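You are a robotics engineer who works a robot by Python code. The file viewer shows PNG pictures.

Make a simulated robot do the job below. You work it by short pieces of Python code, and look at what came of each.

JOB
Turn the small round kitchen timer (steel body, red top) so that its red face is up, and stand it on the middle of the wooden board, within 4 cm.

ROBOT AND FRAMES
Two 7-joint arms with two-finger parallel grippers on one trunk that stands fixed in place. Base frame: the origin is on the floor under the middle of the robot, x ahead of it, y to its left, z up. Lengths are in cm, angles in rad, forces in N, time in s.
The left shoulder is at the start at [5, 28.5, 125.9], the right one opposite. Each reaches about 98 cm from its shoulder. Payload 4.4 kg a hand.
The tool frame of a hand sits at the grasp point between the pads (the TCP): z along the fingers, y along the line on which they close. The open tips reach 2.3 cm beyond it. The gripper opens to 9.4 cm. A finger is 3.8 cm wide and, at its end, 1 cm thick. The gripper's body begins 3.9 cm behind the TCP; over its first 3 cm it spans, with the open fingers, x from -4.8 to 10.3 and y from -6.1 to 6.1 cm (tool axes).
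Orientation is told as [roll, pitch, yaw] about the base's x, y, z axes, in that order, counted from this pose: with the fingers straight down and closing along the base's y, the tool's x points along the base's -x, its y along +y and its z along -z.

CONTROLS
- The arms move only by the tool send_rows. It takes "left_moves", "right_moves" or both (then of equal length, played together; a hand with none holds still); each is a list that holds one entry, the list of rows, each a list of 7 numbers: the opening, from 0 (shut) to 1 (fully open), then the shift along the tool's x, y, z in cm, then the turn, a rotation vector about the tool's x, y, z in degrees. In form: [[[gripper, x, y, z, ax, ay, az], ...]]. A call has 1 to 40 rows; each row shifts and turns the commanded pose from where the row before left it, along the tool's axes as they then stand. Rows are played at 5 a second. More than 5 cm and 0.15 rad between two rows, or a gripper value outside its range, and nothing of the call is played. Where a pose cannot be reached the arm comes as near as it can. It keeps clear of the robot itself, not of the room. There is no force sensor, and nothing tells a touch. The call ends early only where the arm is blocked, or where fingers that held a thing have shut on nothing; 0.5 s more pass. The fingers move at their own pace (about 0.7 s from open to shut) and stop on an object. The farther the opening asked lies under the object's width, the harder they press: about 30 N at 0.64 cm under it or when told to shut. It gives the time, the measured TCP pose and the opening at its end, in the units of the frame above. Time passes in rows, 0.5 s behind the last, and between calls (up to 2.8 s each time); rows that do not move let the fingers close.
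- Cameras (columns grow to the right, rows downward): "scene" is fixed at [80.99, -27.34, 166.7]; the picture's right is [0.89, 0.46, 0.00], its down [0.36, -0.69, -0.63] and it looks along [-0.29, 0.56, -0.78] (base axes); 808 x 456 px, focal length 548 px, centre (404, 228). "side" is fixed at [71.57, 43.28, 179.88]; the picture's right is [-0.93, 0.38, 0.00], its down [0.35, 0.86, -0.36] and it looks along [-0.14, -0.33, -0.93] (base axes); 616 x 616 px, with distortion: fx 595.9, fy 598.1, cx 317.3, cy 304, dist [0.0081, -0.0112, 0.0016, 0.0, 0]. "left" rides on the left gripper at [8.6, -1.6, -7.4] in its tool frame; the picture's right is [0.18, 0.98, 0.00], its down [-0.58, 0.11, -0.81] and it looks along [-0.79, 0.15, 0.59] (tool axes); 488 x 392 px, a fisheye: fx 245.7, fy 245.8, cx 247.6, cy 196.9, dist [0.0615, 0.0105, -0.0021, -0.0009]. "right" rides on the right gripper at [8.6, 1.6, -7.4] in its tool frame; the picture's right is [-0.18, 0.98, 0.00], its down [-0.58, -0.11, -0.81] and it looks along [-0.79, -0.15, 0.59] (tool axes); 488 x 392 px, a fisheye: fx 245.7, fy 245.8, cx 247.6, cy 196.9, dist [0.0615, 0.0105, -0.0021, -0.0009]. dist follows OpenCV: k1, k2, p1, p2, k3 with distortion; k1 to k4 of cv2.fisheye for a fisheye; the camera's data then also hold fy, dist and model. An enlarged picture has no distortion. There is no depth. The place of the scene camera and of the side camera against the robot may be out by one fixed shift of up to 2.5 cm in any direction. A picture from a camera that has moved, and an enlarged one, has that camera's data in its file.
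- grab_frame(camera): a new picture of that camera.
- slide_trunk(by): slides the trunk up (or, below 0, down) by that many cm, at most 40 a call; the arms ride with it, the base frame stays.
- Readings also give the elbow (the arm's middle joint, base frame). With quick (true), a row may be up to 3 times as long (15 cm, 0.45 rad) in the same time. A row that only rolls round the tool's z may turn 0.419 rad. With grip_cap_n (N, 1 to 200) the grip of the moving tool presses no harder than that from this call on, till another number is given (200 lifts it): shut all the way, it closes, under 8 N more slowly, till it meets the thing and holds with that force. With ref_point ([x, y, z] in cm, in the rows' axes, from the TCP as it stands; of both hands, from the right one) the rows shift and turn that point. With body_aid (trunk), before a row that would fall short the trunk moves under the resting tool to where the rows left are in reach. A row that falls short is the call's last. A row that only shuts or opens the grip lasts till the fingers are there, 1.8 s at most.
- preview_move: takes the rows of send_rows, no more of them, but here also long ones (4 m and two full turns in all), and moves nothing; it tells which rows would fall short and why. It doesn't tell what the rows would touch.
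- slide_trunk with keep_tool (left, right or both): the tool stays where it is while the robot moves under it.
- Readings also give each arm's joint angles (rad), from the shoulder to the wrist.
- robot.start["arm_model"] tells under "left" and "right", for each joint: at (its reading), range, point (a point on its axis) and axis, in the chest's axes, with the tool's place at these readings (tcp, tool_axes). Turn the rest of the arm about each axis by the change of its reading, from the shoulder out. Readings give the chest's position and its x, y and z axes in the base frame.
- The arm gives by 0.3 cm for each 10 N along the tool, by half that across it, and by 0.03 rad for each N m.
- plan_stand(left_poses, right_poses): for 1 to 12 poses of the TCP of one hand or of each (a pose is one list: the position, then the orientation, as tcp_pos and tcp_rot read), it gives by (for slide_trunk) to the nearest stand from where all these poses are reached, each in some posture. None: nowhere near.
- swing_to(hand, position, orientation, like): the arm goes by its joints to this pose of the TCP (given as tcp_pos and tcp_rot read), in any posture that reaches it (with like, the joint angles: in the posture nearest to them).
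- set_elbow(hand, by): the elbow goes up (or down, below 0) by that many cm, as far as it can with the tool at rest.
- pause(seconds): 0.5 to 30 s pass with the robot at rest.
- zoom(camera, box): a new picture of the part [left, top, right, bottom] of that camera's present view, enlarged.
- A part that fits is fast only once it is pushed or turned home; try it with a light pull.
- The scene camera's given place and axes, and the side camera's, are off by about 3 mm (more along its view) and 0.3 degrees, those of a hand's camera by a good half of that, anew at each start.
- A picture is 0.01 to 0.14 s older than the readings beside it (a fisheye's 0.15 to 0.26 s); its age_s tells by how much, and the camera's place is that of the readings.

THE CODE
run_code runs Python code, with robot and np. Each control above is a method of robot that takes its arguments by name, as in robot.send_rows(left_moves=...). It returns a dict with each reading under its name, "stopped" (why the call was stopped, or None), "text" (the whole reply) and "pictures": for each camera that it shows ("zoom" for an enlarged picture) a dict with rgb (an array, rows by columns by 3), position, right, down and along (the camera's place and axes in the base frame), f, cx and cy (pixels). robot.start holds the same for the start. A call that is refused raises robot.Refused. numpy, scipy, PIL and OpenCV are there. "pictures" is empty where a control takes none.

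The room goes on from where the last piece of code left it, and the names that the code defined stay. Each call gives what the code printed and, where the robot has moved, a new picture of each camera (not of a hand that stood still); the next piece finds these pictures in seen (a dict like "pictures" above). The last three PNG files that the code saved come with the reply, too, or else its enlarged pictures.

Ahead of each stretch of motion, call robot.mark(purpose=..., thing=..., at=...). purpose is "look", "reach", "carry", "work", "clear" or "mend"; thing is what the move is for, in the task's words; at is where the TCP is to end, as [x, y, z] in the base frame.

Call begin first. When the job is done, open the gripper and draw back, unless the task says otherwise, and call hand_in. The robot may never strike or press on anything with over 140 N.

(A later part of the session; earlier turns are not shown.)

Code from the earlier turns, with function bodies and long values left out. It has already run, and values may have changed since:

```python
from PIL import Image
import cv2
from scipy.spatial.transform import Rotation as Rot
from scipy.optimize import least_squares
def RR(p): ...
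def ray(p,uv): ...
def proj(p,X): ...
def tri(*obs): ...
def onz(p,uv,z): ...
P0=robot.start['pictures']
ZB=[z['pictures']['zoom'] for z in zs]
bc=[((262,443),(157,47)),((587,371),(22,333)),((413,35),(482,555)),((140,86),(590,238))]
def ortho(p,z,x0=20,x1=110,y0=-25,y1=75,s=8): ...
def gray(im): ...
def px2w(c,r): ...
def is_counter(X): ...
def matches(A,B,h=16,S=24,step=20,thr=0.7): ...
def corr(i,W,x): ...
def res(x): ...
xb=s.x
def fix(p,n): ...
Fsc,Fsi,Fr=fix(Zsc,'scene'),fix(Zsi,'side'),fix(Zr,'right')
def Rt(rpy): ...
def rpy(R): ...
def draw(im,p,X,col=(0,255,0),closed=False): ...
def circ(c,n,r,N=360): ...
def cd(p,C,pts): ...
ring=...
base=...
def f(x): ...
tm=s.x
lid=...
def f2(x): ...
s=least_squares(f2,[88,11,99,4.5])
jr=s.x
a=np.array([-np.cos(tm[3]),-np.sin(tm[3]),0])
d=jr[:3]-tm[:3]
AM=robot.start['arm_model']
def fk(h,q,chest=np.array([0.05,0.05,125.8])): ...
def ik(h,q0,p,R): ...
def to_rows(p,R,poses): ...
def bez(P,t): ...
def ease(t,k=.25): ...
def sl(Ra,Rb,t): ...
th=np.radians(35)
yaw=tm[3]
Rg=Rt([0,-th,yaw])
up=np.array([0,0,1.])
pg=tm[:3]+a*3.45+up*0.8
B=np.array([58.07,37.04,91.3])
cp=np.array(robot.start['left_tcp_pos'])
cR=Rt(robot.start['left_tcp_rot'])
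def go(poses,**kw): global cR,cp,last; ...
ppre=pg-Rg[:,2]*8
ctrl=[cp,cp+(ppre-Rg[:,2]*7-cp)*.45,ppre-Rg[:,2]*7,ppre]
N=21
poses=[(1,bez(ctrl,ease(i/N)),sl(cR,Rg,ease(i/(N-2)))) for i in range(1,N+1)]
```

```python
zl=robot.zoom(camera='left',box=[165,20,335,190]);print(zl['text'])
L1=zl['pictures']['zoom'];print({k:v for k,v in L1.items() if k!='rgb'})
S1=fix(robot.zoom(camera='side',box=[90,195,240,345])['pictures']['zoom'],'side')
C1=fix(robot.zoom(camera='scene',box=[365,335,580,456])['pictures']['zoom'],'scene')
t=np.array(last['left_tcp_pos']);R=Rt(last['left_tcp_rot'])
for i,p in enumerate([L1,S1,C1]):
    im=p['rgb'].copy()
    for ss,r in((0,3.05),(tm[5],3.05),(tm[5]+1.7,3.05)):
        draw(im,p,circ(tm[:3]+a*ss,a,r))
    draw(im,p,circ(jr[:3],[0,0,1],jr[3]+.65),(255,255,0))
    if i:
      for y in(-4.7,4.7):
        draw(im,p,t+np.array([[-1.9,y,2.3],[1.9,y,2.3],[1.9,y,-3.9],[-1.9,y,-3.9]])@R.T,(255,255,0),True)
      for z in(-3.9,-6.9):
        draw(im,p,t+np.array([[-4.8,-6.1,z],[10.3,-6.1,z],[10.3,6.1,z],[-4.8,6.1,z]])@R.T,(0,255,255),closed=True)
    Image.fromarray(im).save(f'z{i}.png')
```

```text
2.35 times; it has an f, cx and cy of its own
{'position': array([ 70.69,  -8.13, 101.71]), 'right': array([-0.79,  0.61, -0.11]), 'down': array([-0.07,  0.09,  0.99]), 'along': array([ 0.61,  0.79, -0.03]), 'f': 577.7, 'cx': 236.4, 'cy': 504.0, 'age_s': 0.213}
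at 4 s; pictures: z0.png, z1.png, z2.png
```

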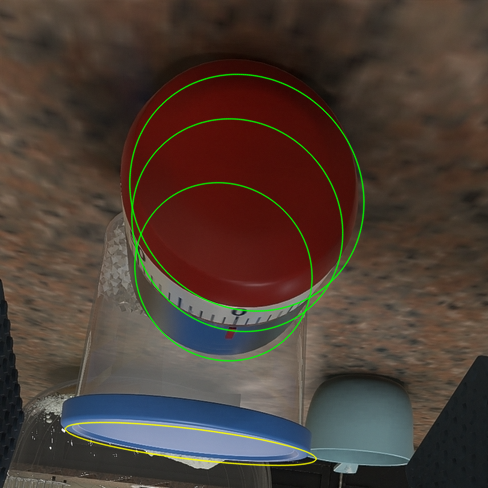

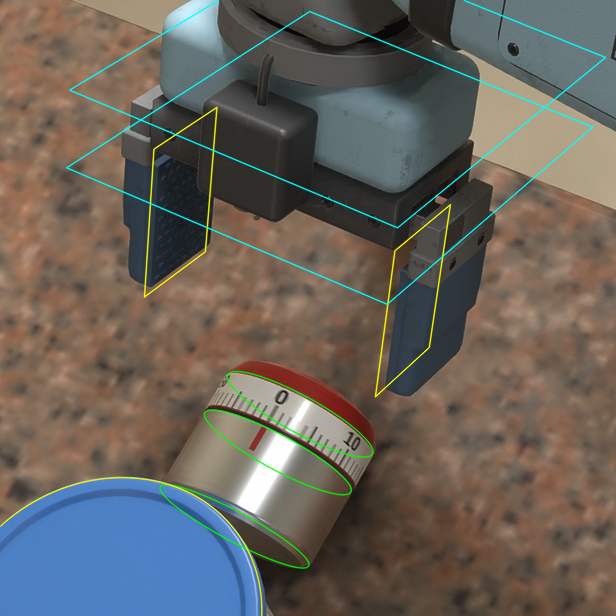

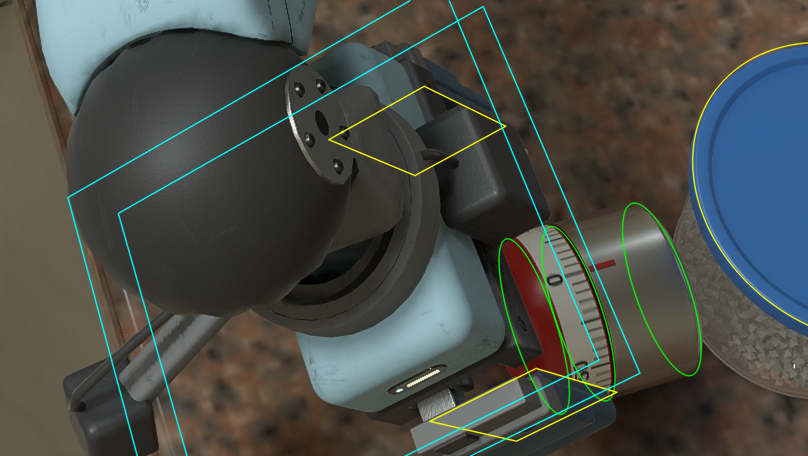

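```python
Rl0=Rt(robot.start['left_tcp_rot'])
def fixL(p):
    q=dict(p);A=RR(p).T@RR(P0['left'])
    q['position']=np.array(p['position'])+A@xb[22:25]
    R=Rot.from_rotvec(A@xb[25:28])
    for k in('right','down','along'): q[k]=R.apply(np.array(p[k]))
    return q
lat=np.cross(up,-a)
zl=robot.zoom(camera='left',box=[190,25,305,140]);L2=zl['pictures']['zoom'];print({k:v for k,v in L2.items() if k!='rgb'})
for p in (L1,fixL(L1)):
    for X,uv in(([81.78,5.25,96.44],(229,339)),([80.2,3.66,96.42],(239,312))):
        o,d=ray(p,uv);X=np.array(X);Y=o+d*((X-o)@a)/(d@a);print(proj(p,X),'lat,up',(Y-X)@lat,(Y-X)[2])
Image.fromarray(np.clip(255*(L2['rgb']/255.)**.7,0,255).astype('u1')).resize((976,976),Image.BICUBIC).save('z0.png')
S2=fix(robot.zoom(camera='side',box=[112,215,222,325])['pictures']['zoom'],'side')
im=S2['rgb'].copy()
for y in(-4.7,4.7): print(proj(S2,cp+np.array([[-1.9,y,2.3],[1.9,y,2.3],[0,y*5.7/4.7,2.3]])@cR.T))
Image.fromarray(im).save('z1.png')
```

```text
{'position': array([ 70.69,  -8.13, 101.71]), 'right': array([-0.79,  0.61, -0.11]), 'down': array([-0.07,  0.09,  0.99]), 'along': array([ 0.61,  0.79, -0.03]), 'f': 833.1, 'cx': 244.2, 'cy': 683.6, 'age_s': 0.213}
[[235.87 345.81]] lat,up -0.2313351655517032 -0.17312463070793171
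[[246.33 320.76]] lat,up -0.22023328537527762 -0.199556550581363
[[240.45 344.93]] lat,up -0.3708808901105018 -0.12552886008442954
[[251.21 319.81]] lat,up -0.3506979954829943 -0.15458887191192616
[[ 73.14 284.99]
 [156.28 223.62]
 [ 83.04 239.9 ]]
[[387.73 420.54]
 [461.4  353.58]
 [458.73 400.84]]
at 4 s; pictures: z0.png, z1.png
```

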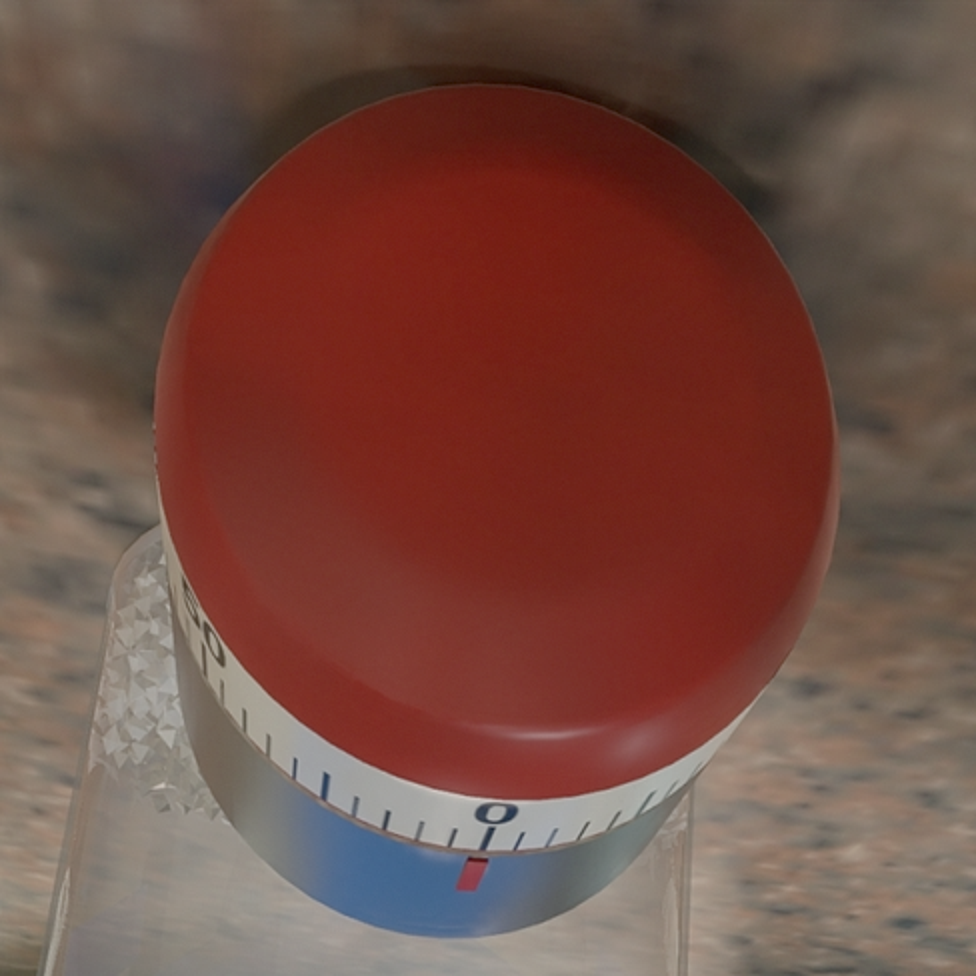

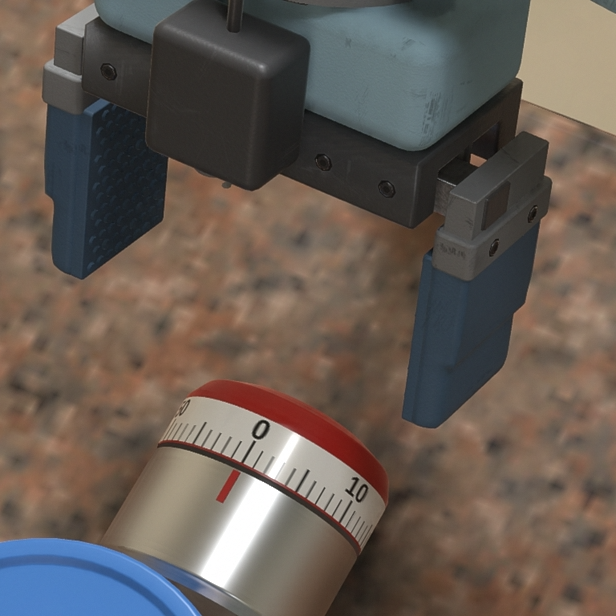

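```python
pg2=pg-0.27*lat-0.13*up
robot.mark(purpose='reach',thing='kitchen timer',at=pg2.tolist())
N=6
poses=[(1,cp+(pg2-cp)*ease(i/N,.35),Rg) for i in range(1,N+1)]+[(0,pg2,Rg)]
go(poses,grip_cap_n=22)
```

```text
rows 7 max step 2.074875632183768 8.660270722187448e-15
every row is in reach
time_s: 7.8
left_tcp_pos: [81.45, 4.02, 94.0]
left_tcp_rot: [-0.003, -0.612, 0.763]
left_gripper_width: 6.14
left_joint angles: [1.272, -0.066, -1.468, 0.698, 0.665, -1.424, 1.627]
left_elbow: [45.07, 23.68, 113.64]
right_tcp_pos: [43.15, -1.5, 125.16]
right_tcp_rot: [0.0, 0.001, 0.001]
right_gripper_width: 9.42
right_joint angles: [1.768, 0.344, -1.375, 1.95, -1.299, 1.742, -1.494]
right_elbow: [44.02, -40.75, 134.27]
left joints allow a turn about the tool's z of: [4.712, -1.571]
trunk travel left (down, up): [-33.8, 22.6]
chest position: [0.05, 0.05, 125.75]
chest axes: [[1.0, 0.0, 0.0], [0.0, 1.0, 0.0], [0.0, 0.0, 1.0]]
commanded [81.34  3.91 93.95] [-0.0, -0.611, 0.762]
at 8 s; pictures: scene, left, side
```

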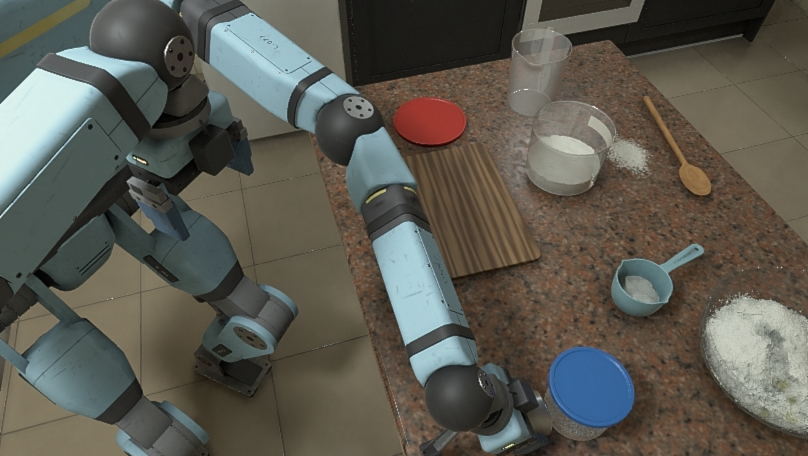

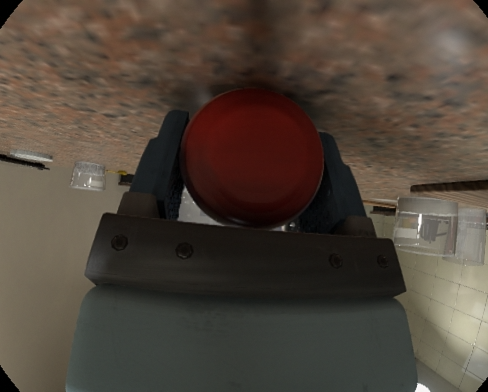

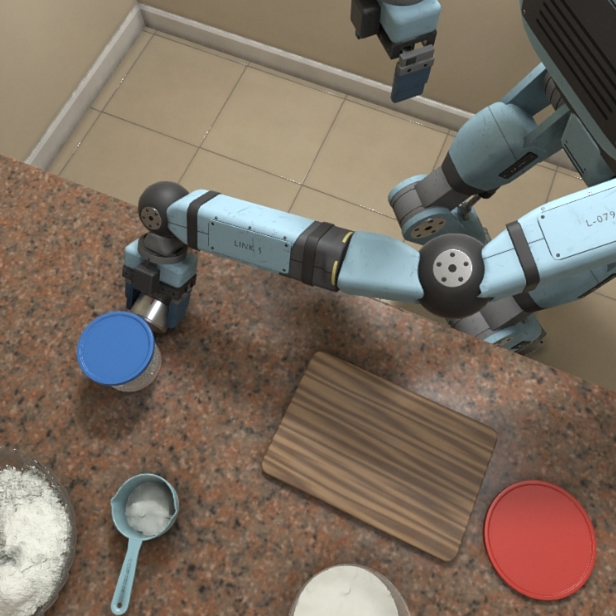

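```python
grip_read=last
S3=fix(robot.zoom(camera='side',box=[110,250,210,350])['pictures']['zoom'],'side')
L3=robot.grab_frame(camera='left')['pictures']['left']
im=S3['rgb'].copy();draw(im,S3,circ(tm[:3],a,3.05));Image.fromarray(im).save('z0.png')
LB=robot.zoom(camera='left',box=[380,150,488,230])['pictures']['zoom']
CB=fix(robot.zoom(camera='scene',box=[430,220,565,296])['pictures']['zoom'],'scene')
corn=np.array([[60.85,19.4],[75.4,33.06],[55.18,54.65],[40.86,41.06]])
Image.fromarray(CB['rgb']).save('z1.png')
SB=fix(robot.zoom(camera='side',box=[250,410,355,515])['pictures']['zoom'],'side')
Image.fromarray(SB['rgb']).save('z2.png')
# height of the board's top from its grain
FB=[fix(p,n) for p,n in zip(ZB,['scene','side','left','right'])]
def patch(p,c,z,w=4.5): return gray(ortho(p,z,c[0]-w,c[0]+w-1e-6,c[1]-w+1e-6,c[1]+w,10))[8:-8,8:-8]
for c in([58,37],[52,43],[64,31],[55,47],[48,41],[68,32]):
    out=[]
    for i,j in((0,1),(0,2),(1,2),(1,3),(0,3)):
        zz=np.arange(90.3,92.6,.05);v=[]
        for z in zz:
            A_,B_=patch(FB[i],c,z),patch(FB[j],c,z);v.append((A_*B_).sum()/np.sqrt((A_**2).sum()*(B_**2).sum()+1e-9))
        out.append((round(float(zz[np.argmax(v)]),2),round(float(max(v)),2)))
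    print(c,out)
```

```text
[58, 37] [(91.5, 1.0), (91.5, 1.0), (91.5, 1.0), (91.5, 0.99), (91.45, 0.99)]
[52, 43] [(91.55, 1.0), (91.5, 1.0), (91.5, 1.0), (91.5, 0.99), (91.45, 0.99)]
[64, 31] [(91.5, 1.0), (91.4, 0.49), (91.5, 0.49), (91.45, 0.99), (91.45, 0.99)]
[55, 47] [(91.55, 0.99), (91.5, 1.0), (91.5, 0.99), (91.5, 0.99), (91.45, 0.99)]
[48, 41] [(91.55, 0.99), (91.5, 0.99), (91.5, 0.99), (91.5, 0.99), (91.45, 0.99)]
[68, 32] [(91.5, 0.97), (91.55, 0.54), (91.55, 0.54), (91.45, 0.98), (91.45, 0.96)]
at 8 s; pictures: z0.png, z1.png, z2.png
```

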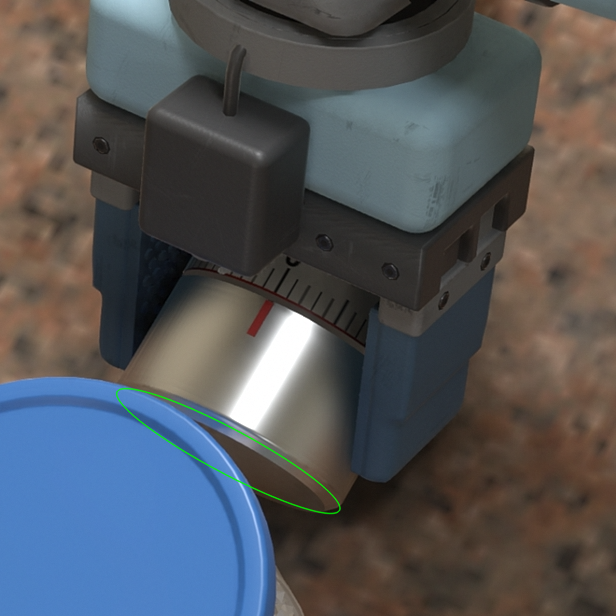

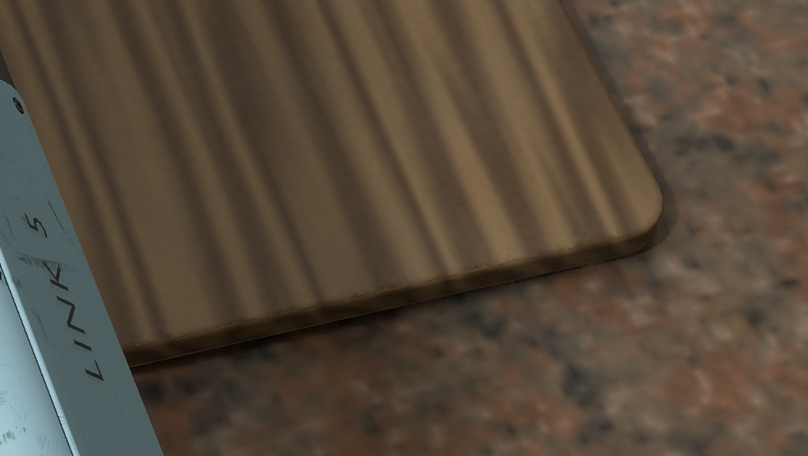

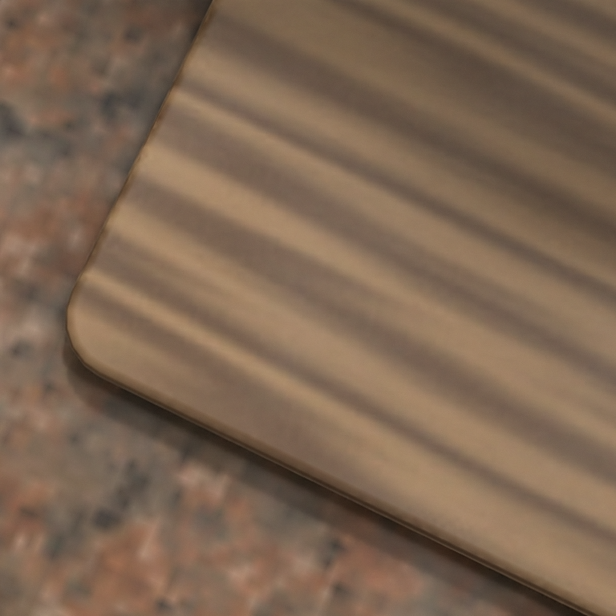

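```python
Bc=np.mean([onz(FB[1],b,91.5) for _,b in bc]+[onz(FB[0],a_,91.5) for a_,_ in bc],0);print('board middle',Bc)
base_t=Rg.T@(tm[:3]-0.27*lat-0.13*up-np.array(grip_read['left_tcp_pos']));a_t=Rg.T@a
Rf=Rt([0,np.pi/2-th,np.radians(108)]);print(base_t,Rf@a_t)
pf=np.r_[Bc[:2],91.4]-Rf@base_t
pov=pf+up*3
ctrl=[cp,cp-Rg[:,2]*16,pov+up*9+np.array([3,-6,0]),pov]
tt=np.linspace(0,1,400);PP=np.array([bez(ctrl,t) for t in tt]);S=np.r_[0,np.cumsum(np.linalg.norm(np.diff(PP,axis=0),axis=1))]
N=24;poses=[]
for i in range(1,N+1):
    t=np.interp(ease(i/N,.3)*S[-1],S,tt)
    poses.append((0,bez(ctrl,t),sl(Rg,Rf,ease((i-4)/(N-6)))))
q=np.array(last['left_joint angles'])
box=np.array([[x,y,z] for x in(-4.8,10.3) for y in(-6.1,6.1) for z in(-3.9,-9)])
for g_,p,R in poses[::2]+poses[-1:]:
    q,e=ik('left',q,p,R);J=fk('left',q)[2]
    print(p,q,'elbow',J[3],'wrist',J[5],'box low %.1f'%(p+box@R.T)[:,2].min(),'jar %.1f'%np.linalg.norm((p+R@base_t-jr[:3])[:2]))
    assert J[3][2]>102 and e<.3
robot.mark(purpose='carry',thing='kitchen timer',at=pf.tolist())
go(poses)
```

```text
board middle [58.09 36.96 91.5 ]
[-2.21 -0.    2.58] [-0. -0.  1.]
[81.26  3.83 94.12] [ 1.27 -0.07 -1.47  0.71  0.67 -1.43  1.63] elbow [ 45.06  23.75 113.78] wrist [ 74.54  -2.58 107.39] box low 91.4 jar 6.3
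[80.51  3.34 95.47] [ 1.28 -0.05 -1.46  0.77  0.67 -1.48  1.65] elbow [ 45.26  24.49 114.19] wrist [ 73.79  -3.08 108.74] box low 92.8 jar 7.2
[78.67  3.26 98.1 ] [ 1.3   0.01 -1.45  0.91  0.69 -1.56  1.69] elbow [ 45.63  26.87 114.9 ] wrist [ 72.04  -3.03 111.48] box low 95.5 jar 8.6
[ 75.58   5.38 101.11] [ 1.31  0.13 -1.41  1.13  0.78 -1.64  1.8 ] elbow [ 45.65  32.22 115.51] wrist [ 69.65   0.17 115.26] box low 99.2 jar 10.7
[ 72.19   9.64 103.1 ] [ 1.3   0.31 -1.34  1.35  0.94 -1.64  1.96] elbow [ 44.34  39.43 115.51] wrist [ 67.48   6.87 118.35] box low 102.7 jar 14.0
[ 69.16  14.53 103.99] [ 1.27  0.49 -1.28  1.52  1.12 -1.55  2.11] elbow [ 41.5   46.59 115.13] wrist [ 65.53  14.9  119.78] box low 105.8 jar 18.4
[ 66.39  19.66 104.14] [ 1.22  0.67 -1.23  1.64  1.3  -1.41  2.2 ] elbow [ 37.27  53.23 114.81] wrist [ 63.44  23.31 119.64] box low 105.6 jar 23.1
[ 63.81  24.86 103.65] [ 1.16  0.85 -1.19  1.72  1.5  -1.23  2.24] elbow [ 31.93  58.97 114.84] wrist [ 61.07  31.69 118.08] box low 103.9 jar 28.0
[ 61.39  30.02 102.46] [ 1.08  1.02 -1.18  1.75  1.73 -1.03  2.2 ] elbow [ 26.12  63.4  115.36] wrist [ 58.39  39.68 115.12] box low 101.7 jar 32.7
[ 59.5   34.15 100.75] [ 0.99  1.14 -1.19  1.75  2.   -0.87  2.08] elbow [ 21.56  65.94 115.94] wrist [ 55.9   45.85 111.36] box low 99.3 jar 36.5
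[58.37 36.63 99.01] [ 0.93  1.19 -1.19  1.73  2.18 -0.8   1.96] elbow [ 19.29  66.93 116.18] wrist [ 54.33  49.16 108.45] box low 97.3 jar 38.8
[57.88 37.65 97.86] [ 0.91  1.21 -1.2   1.72  2.23 -0.79  1.9 ] elbow [ 18.62  67.17 116.19] wrist [ 53.78  50.27 107.15] box low 96.2 jar 39.8
[57.83 37.76 97.7 ] [ 0.91  1.21 -1.2   1.72  2.23 -0.79  1.9 ] elbow [ 18.56  67.19 116.18] wrist [ 53.73  50.39 106.99] box low 96.0 jar 39.9
rows 24 max step 2.915676089562316 7.886105942327483
every row is in reach
time_s: 11.1
left_tcp_pos: [66.17, 20.37, 104.01]
left_tcp_rot: [-0.242, 0.203, 1.3]
left_gripper_width: 3.4
left_joint angles: [1.019, 0.618, -0.934, 1.648, 1.175, -1.559, 2.149]
left_elbow: [35.62, 51.21, 108.57]
right_tcp_pos: [43.17, -1.53, 125.14]
right_tcp_rot: [0.0, 0.001, 0.001]
right_gripper_width: 9.42
right_joint angles: [1.768, 0.344, -1.375, 1.95, -1.299, 1.742, -1.494]
right_elbow: [44.65, -40.68, 134.29]
left joints allow a turn about the tool's z of: [5.236, -0.873]
trunk travel left (down, up): [-33.8, 22.6]
chest position: [0.07, -0.0, 125.75]
chest axes: [[1.0, 0.0002, -0.0002], [-0.0002, 1.0, 0.0005], [0.0002, -0.0005, 1.0]]
stopped in row 14 (left hand): the held thing left the tool; the commanded pose is now the measured one
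commanded [ 66.17  20.37 104.01] [-0.242, 0.203, 1.3]
at 11 s; pictures: scene, left, side
```

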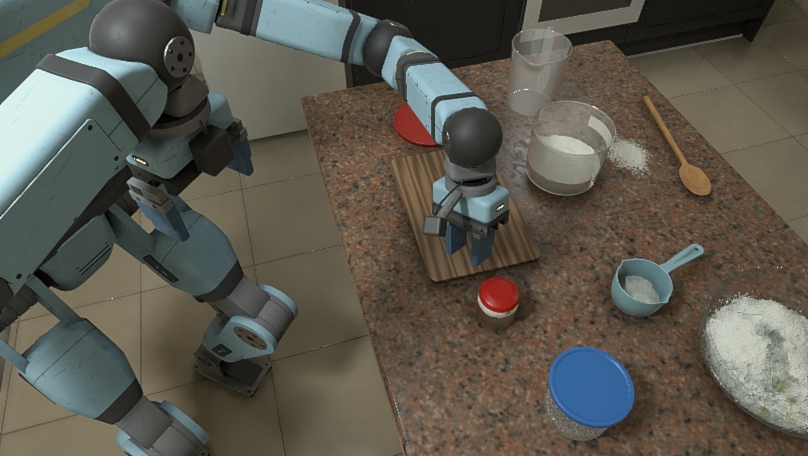

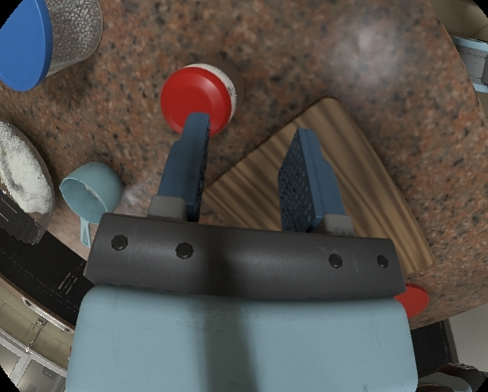

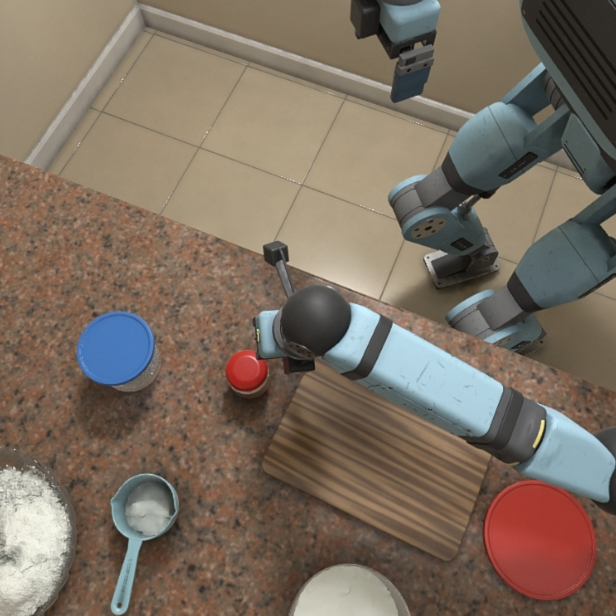

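```python
C4=fix(robot.zoom(camera='scene',box=[432,265,567,341])['pictures']['zoom'],'scene')
S4=fix(robot.zoom(camera='side',box=[196,322,300,426])['pictures']['zoom'],'side')
zl=robot.zoom(camera='left',box=[140,45,260,165]);L4=zl['pictures']['zoom']
gr=robot.grab_frame(camera='right');print(gr['text']);print({k:v for k,v in L4.items() if k!='rgb'})
Image.fromarray(C4['rgb']).save('z0.png');Image.fromarray(S4['rgb']).save('z1.png')
W=Image.new('RGB',(976,488));W.paste(Image.fromarray(L4['rgb']),(0,0));W.paste(Image.fromarray(gr['pictures']['right']['rgb']),(488,0));W.save('z2.png')
```

```text
taken
{'position': array([ 63.87,  13.81, 113.29]), 'right': array([-0.98,  0.04, -0.2 ]), 'down': array([-0.1 ,  0.78,  0.62]), 'along': array([ 0.17,  0.63, -0.76]), 'f': 810.3, 'cx': 431.3, 'cy': 593.4, 'age_s': 0.219}
at 12 s; pictures: z0.png, z1.png, z2.png
```

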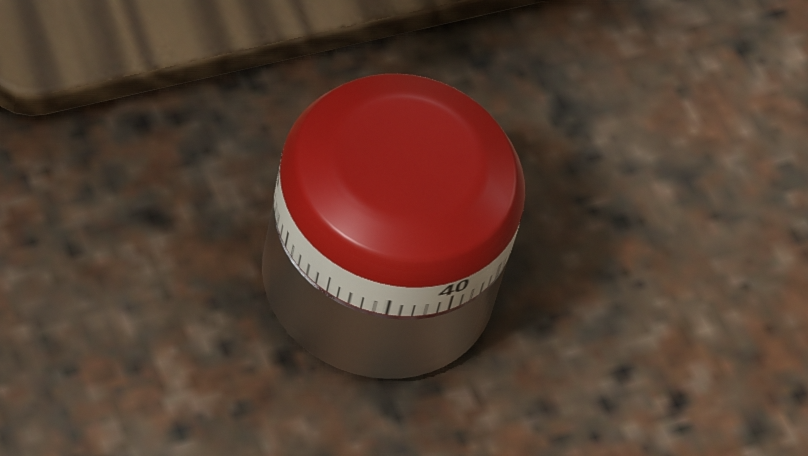

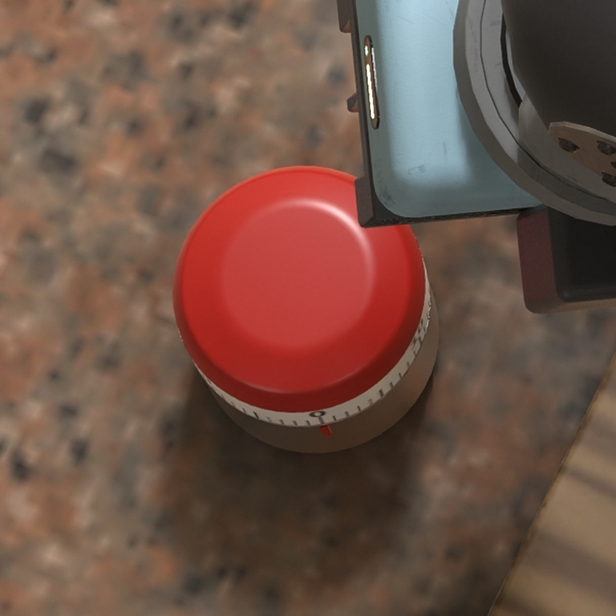

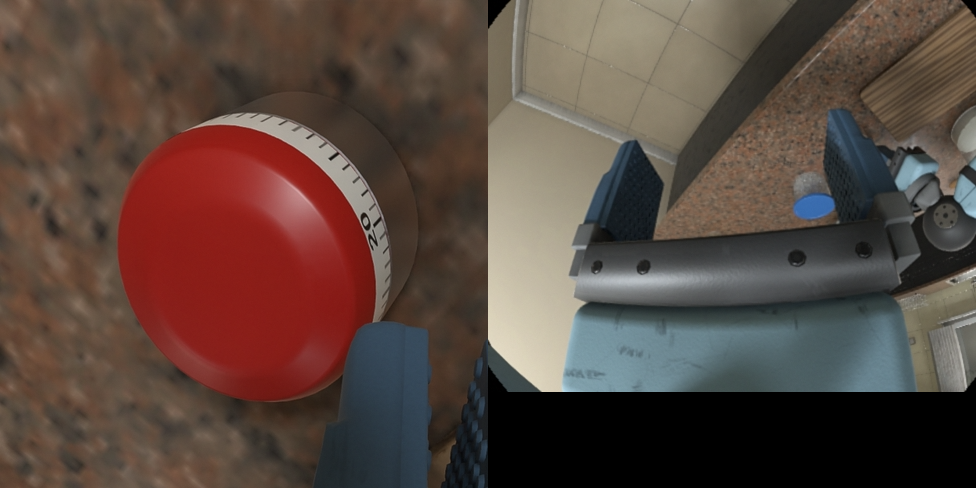

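```python
red=[(C4,[(281,185),(292,225),(320,260),(360,282),(400,287),(440,284),(480,268),(510,240)]),(S4,[(196,368),(225,392),(260,407),(300,412),(340,405),(380,384),(410,350),(424,305)])]
rng=[(C4,[(274,215),(285,250),(310,282),(345,305),(390,316),(430,315),(470,301),(500,275)]),(S4,[(220,397),(255,417),(290,425),(325,424),(360,413),(400,382),(425,342)])]
bas=[(C4,[(262,270),(270,305),(295,343),(335,369),(385,379),(430,373),(465,352)]),(S4,[(250,432),(285,448),(320,452),(360,445),(400,420),(428,380),(438,335)])]
redL=[(190,129),(230,125),(275,135),(320,165),(355,210),(374,260),(375,310)];rngL=[(230,114),(270,116),(315,133),(355,170),(383,220),(390,270)];basL=[(270,96),(300,92),(340,103),(380,132),(408,175),(418,225),(412,270)]
for nm,ob,l in(('red',red,redL),('ring',rng,rngL),('base',bas,basL)):
    s=least_squares(lambda x:np.concatenate([cd(p,circ(x[:3],[0,0,1],x[3]),q) for p,q in ob]),[74,22,93,3]);print(nm,s.x,s.fun.std().round(2))
    for p in(L4,fixL(L4)):
        s2=least_squares(lambda x:cd(p,circ(np.r_[x[:2],s.x[2]-.13],[0,0,1],s.x[3]),l),s.x[:2]);print('   hand cam',s2.x,s2.fun.std().round(2))
F1=robot.zoom(camera='left',box=[240,110,370,240])['pictures']['zoom']
F2=robot.zoom(camera='scene',box=[400,190,555,277])['pictures']['zoom']
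Image.fromarray(F1['rgb']).save('z0.png');Image.fromarray(F2['rgb']).save('z1.png')
Image.fromarray(np.clip(255*(L3['rgb'][60:260,130:380]/255.)**.6,0,255).astype('u1')).resize((1000,800),Image.BICUBIC).save('z2.png')
```

```text
red [71.99 19.81 95.11  3.09] 0.88
   hand cam [72.13 19.84] 0.22
   hand cam [72.3  19.82] 0.37
ring [72.01 19.8  93.77  3.12] 0.51
   hand cam [72.14 19.86] 0.32
   hand cam [72.32 19.83] 0.23
base [72.   19.81 90.36  3.03] 0.32
   hand cam [72.09 19.85] 0.62
   hand cam [72.26 19.8 ] 0.83
at 12 s; pictures: z0.png, z1.png, z2.png
```

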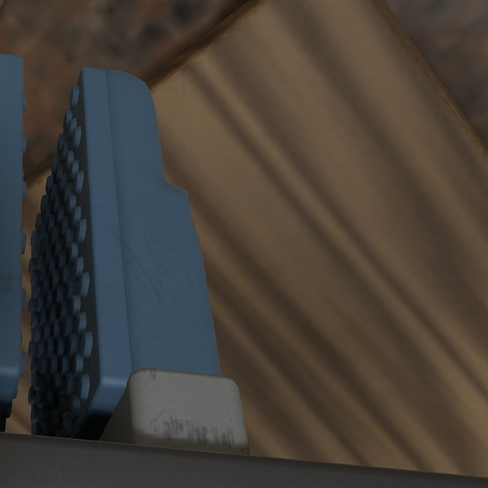

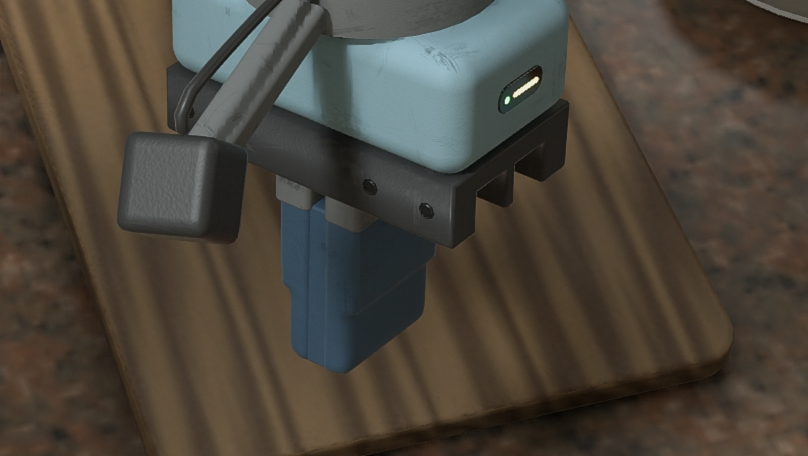

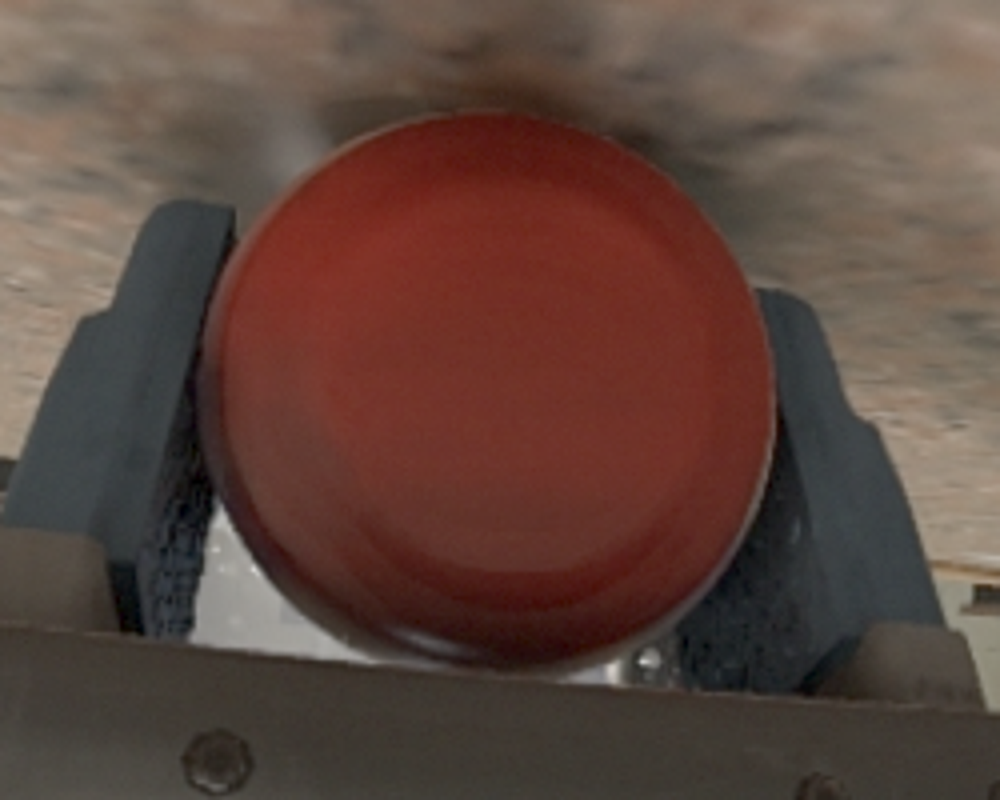

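```python
pt=np.array([72.15,19.8,93.2]);Rv=Rt([0,0,1.3])
robot.mark(purpose='mend',thing='kitchen timer',at=pt.tolist())
ctrl=[cp,np.r_[pt[:2],104.5],np.r_[pt[:2],104],np.r_[pt[:2],100],pt]
N=14
poses=[(1,bez(ctrl,ease(i/N,.35)),sl(cR,Rv,ease(i/8))) for i in range(1,N+1)]
for g_,p,R in poses: print(p)
go(poses+[(0,pt,Rv)],grip_cap_n=200)
```

```text
[ 66.43  20.34 104.03]
[ 67.17  20.27 104.09]
[ 68.24  20.17 104.14]
[ 69.44  20.06 104.12]
[ 70.54  19.95 103.89]
[ 71.32  19.88 103.35]
[ 71.78  19.84 102.45]
[ 72.01  19.81 101.16]
[72.11 19.8  99.46]
[72.14 19.8  97.53]
[72.15 19.8  95.77]
[72.15 19.8  94.39]
[72.15 19.8  93.5 ]
[72.15 19.8  93.2 ]
rows 15 max step 1.934815412004348 3.013276745574982
every row is in reach
time_s: 16.4
left_tcp_pos: [72.03, 19.89, 93.18]
left_tcp_rot: [0.0, 0.002, 1.297]
left_gripper_width: 6.16
left_joint angles: [1.079, 0.417, -1.112, 1.222, 1.07, -1.627, 1.981]
left_elbow: [39.84, 43.84, 107.96]
right_tcp_pos: [43.15, -1.5, 125.16]
right_tcp_rot: [0.0, 0.001, 0.001]
right_gripper_width: 9.42
right_joint angles: [1.768, 0.344, -1.374, 1.95, -1.297, 1.742, -1.494]
right_elbow: [44.4, -41.21, 134.0]
left joints allow a turn about the tool's z of: [5.061, -1.047]
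trunk travel left (down, up): [-33.8, 22.6]
chest position: [0.03, 0.06, 125.71]
chest axes: [[1.0, 0.0, 0.0], [0.0, 1.0, 0.0], [0.0, 0.0, 1.0]]
commanded [72.15 19.8  93.2 ] [0.0, 0.0, 1.3]
at 16 s; pictures: scene, left, side
```

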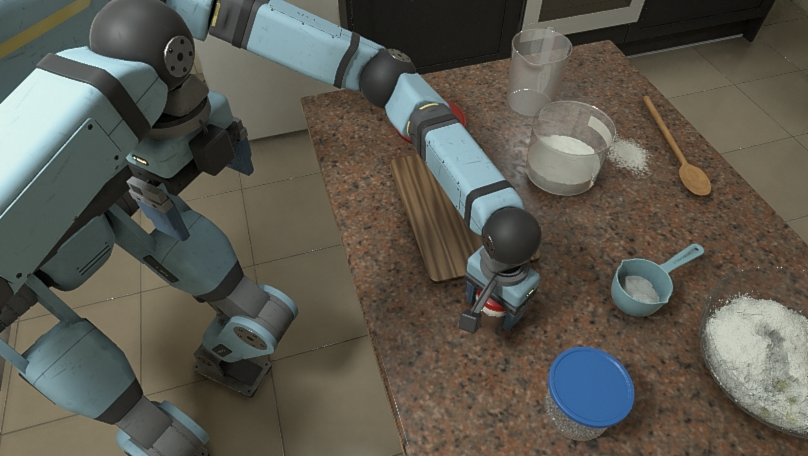

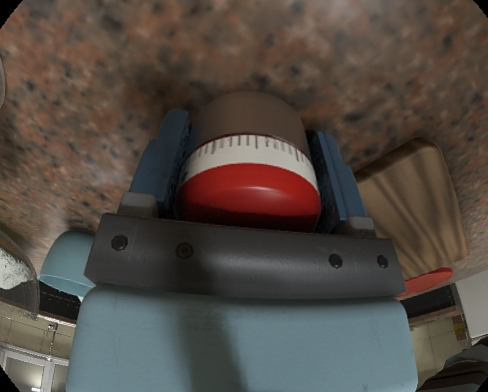

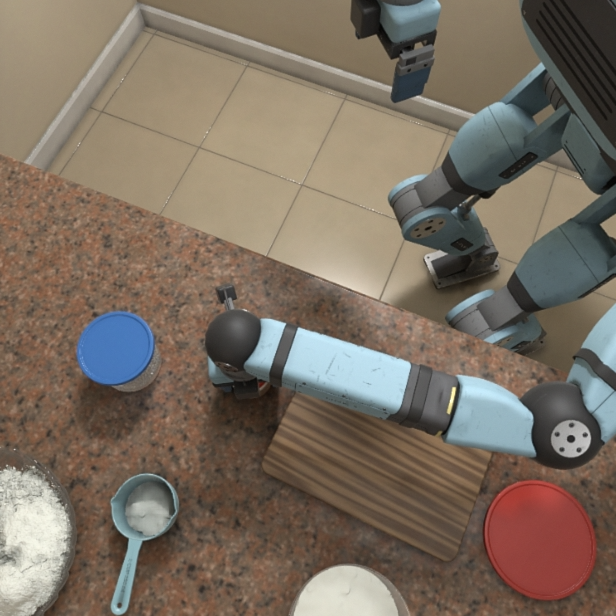

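```python
L5=seen['left']
pe=np.r_[Bc[:2]+[.15,-.1],pt[2]+1.15]
robot.mark(purpose='carry',thing='kitchen timer',at=pe.tolist())
N=15;poses=[]
for i in range(1,N+1):
    u=ease((i-1.5)/(N-3.5),.4)
    z=pt[2]+3.2*ease(i/4.5,.45)+(pe[2]-pt[2]-3.2)*ease((i-10)/5,.45)
    poses.append((0,np.r_[pt[:2]+(pe-pt)[:2]*u,z],Rv))
go(poses)
C6=fix(robot.zoom(camera='scene',box=[395,160,535,239])['pictures']['zoom'],'scene')
```

```text
rows 15 max step 3.1897037578349696 0.0
every row is in reach
time_s: 19.7
left_tcp_pos: [58.14, 37.12, 94.43]
left_tcp_rot: [0.0, 0.002, 1.297]
left_gripper_width: 6.16
left_joint angles: [0.881, 0.93, -1.014, 1.742, 1.183, -1.609, 1.988]
left_elbow: [26.23, 61.18, 109.78]
right_tcp_pos: [43.17, -1.49, 125.15]
right_tcp_rot: [0.0, 0.001, 0.001]
right_gripper_width: 9.42
right_joint angles: [1.768, 0.344, -1.374, 1.95, -1.297, 1.742, -1.494]
right_elbow: [44.4, -41.21, 134.0]
left joints allow a turn about the tool's z of: [5.061, -1.047]
trunk travel left (down, up): [-33.8, 22.6]
chest position: [0.04, 0.07, 125.75]
chest axes: [[1.0, 0.0, -0.0002], [0.0, 1.0, -0.0001], [0.0002, 0.0001, 1.0]]
commanded [58.24 36.86 94.35] [0.0, 0.0, 1.3]
at 20 s; pictures: scene, left, side, 067_zoom.png
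```

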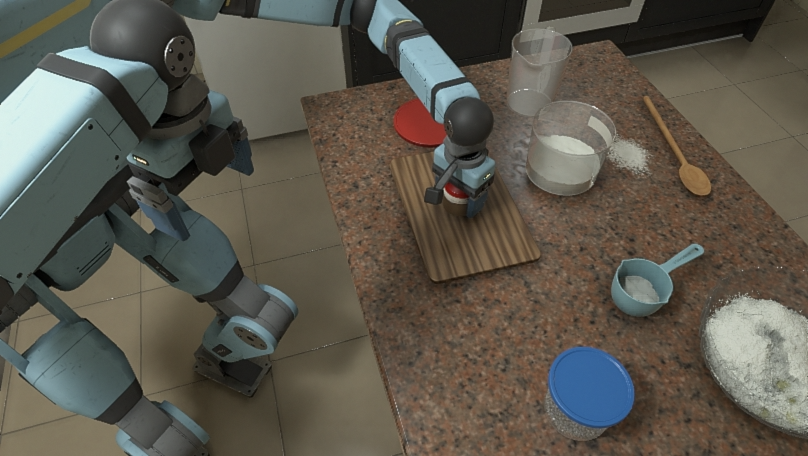

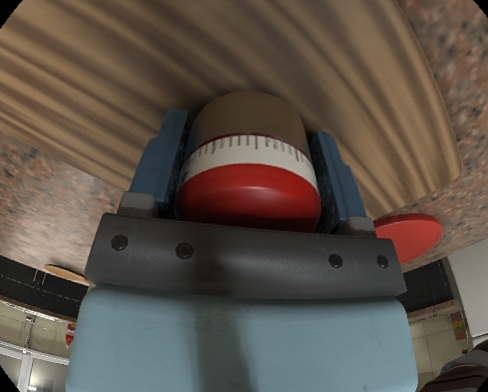

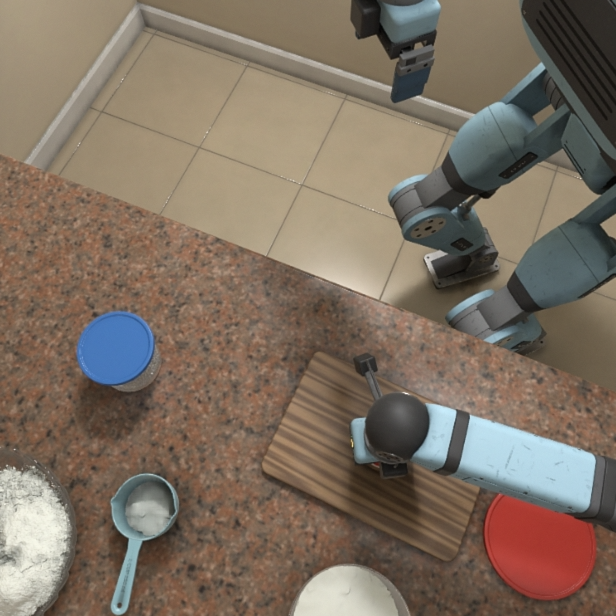

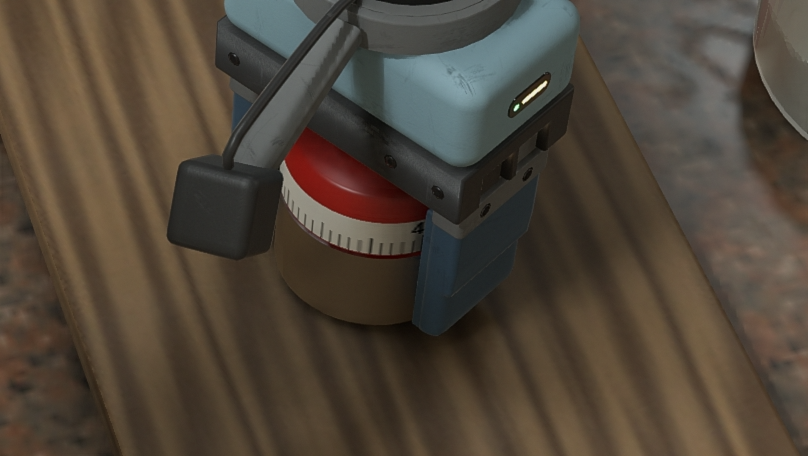

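```python
pend=cp+np.array([-7,-1,15.])
robot.mark(purpose='clear',thing='kitchen timer',at=pend.tolist())
ctrl=[cp,cp+up*6,cp+up*10,cp+up*13,pend];N=9
go([(1,cp,Rv)]+[(1,bez(ctrl,ease(i/N,.35)),Rv) for i in range(1,N+1)])
C7=fix(robot.zoom(camera='scene',box=[340,130,620,288])['pictures']['zoom'],'scene')
S7=fix(robot.zoom(camera='side',box=[250,330,510,590])['pictures']['zoom'],'side')
S8=fix(robot.zoom(camera='side',box=[330,400,434,504])['pictures']['zoom'],'side')
def redc(p):
    im=p['rgb'].astype(int);m=((im[...,0]>2.1*im[...,1])&(im[...,0]>70)).astype('u1')
    n,l,st,c=cv2.connectedComponentsWithStats(cv2.morphologyEx(m,cv2.MORPH_CLOSE,np.ones((9,9))))
    u=proj(p,np.r_[Bc[:2],96.6])[0];k=[i for i in range(1,n) if st[i,4]>800];return min((c[i] for i in k),key=lambda v:np.linalg.norm(v-u))
X,e=tri((C7,redc(C7)),(S7,redc(S7)));print('red top',X,e,'off the middle',np.linalg.norm((X-Bc)[:2]))
```

```text
rows 10 max step 2.947923930213742 0.0
every row is in reach
time_s: 22.6
left_tcp_pos: [51.27, 36.06, 109.47]
left_tcp_rot: [-0.002, 0.002, 1.297]
left_gripper_width: 9.42
left_joint angles: [1.004, 1.047, -0.887, 2.03, 1.4, -1.848, 2.161]
left_elbow: [24.41, 64.01, 115.03]
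right_tcp_pos: [43.17, -1.5, 125.14]
right_tcp_rot: [0.0, 0.001, 0.001]
right_gripper_width: 9.42
right_joint angles: [1.766, 0.344, -1.375, 1.951, -1.299, 1.74, -1.494]
right_elbow: [44.35, -40.76, 134.08]
left joints allow a turn about the tool's z of: [5.061, -0.873]
trunk travel left (down, up): [-33.8, 22.6]
chest position: [-0.01, 0.04, 125.92]
chest axes: [[1.0, 0.0001, -0.0002], [-0.0001, 1.0, 0.0], [0.0002, 0.0, 1.0]]
commanded [ 51.24  35.86 109.35] [0.0, 0.0, 1.3]
red top [57.94 37.02 96.59] [0.02, 0.02] off the middle 0.1678972146354673
at 23 s; pictures: scene, left, side, 071_zoom.png, 072_zoom.png, 073_zoom.png
```

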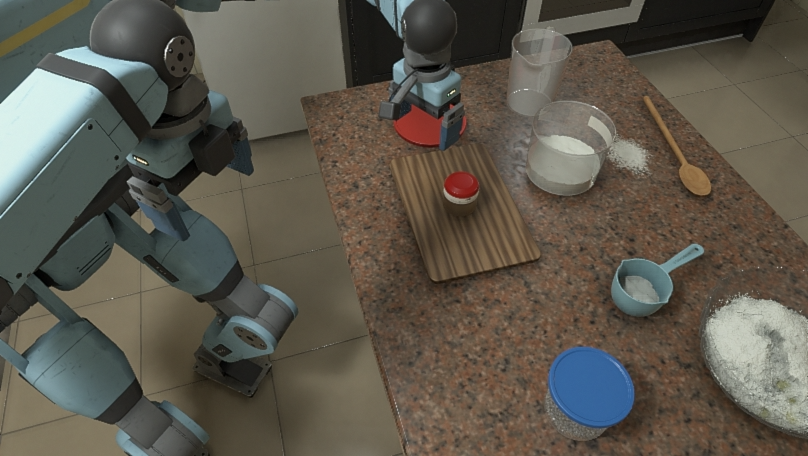

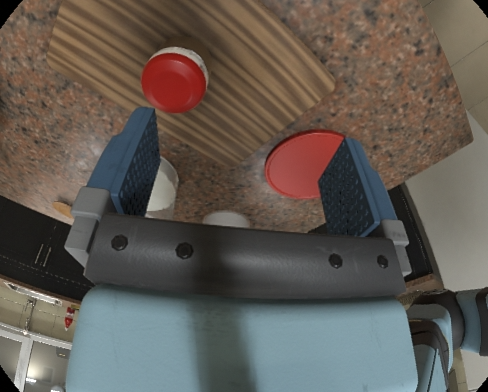

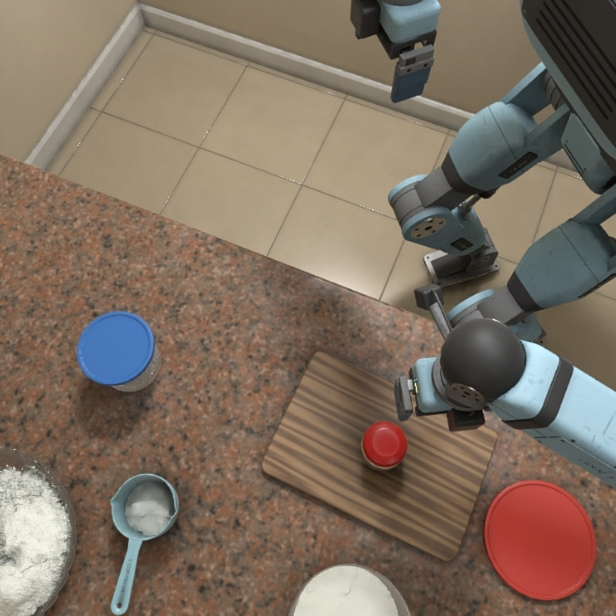

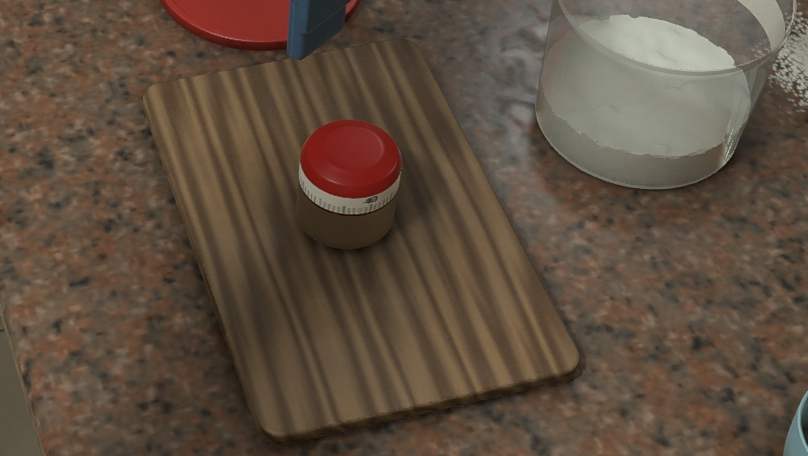

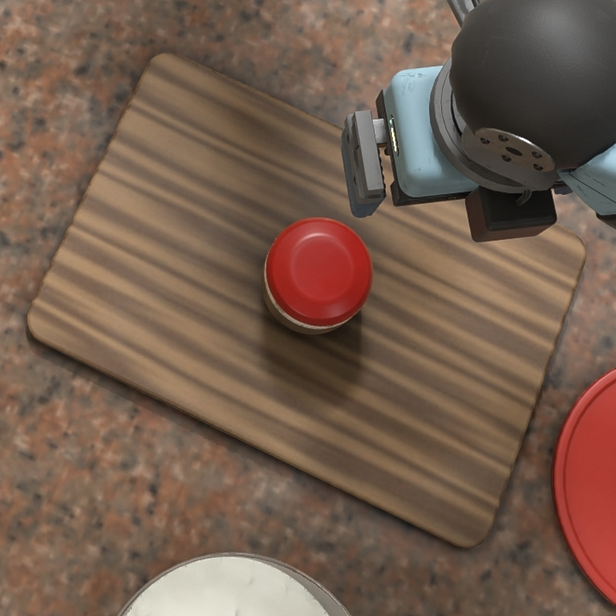

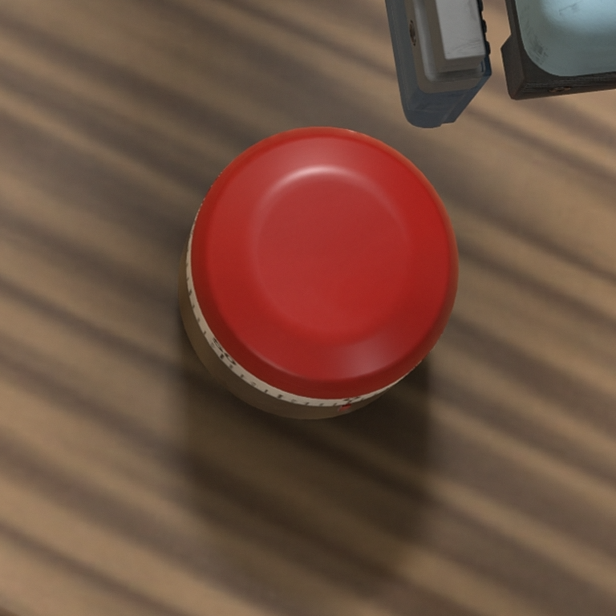

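Request:
hand_in()

```text
Handed in.
```

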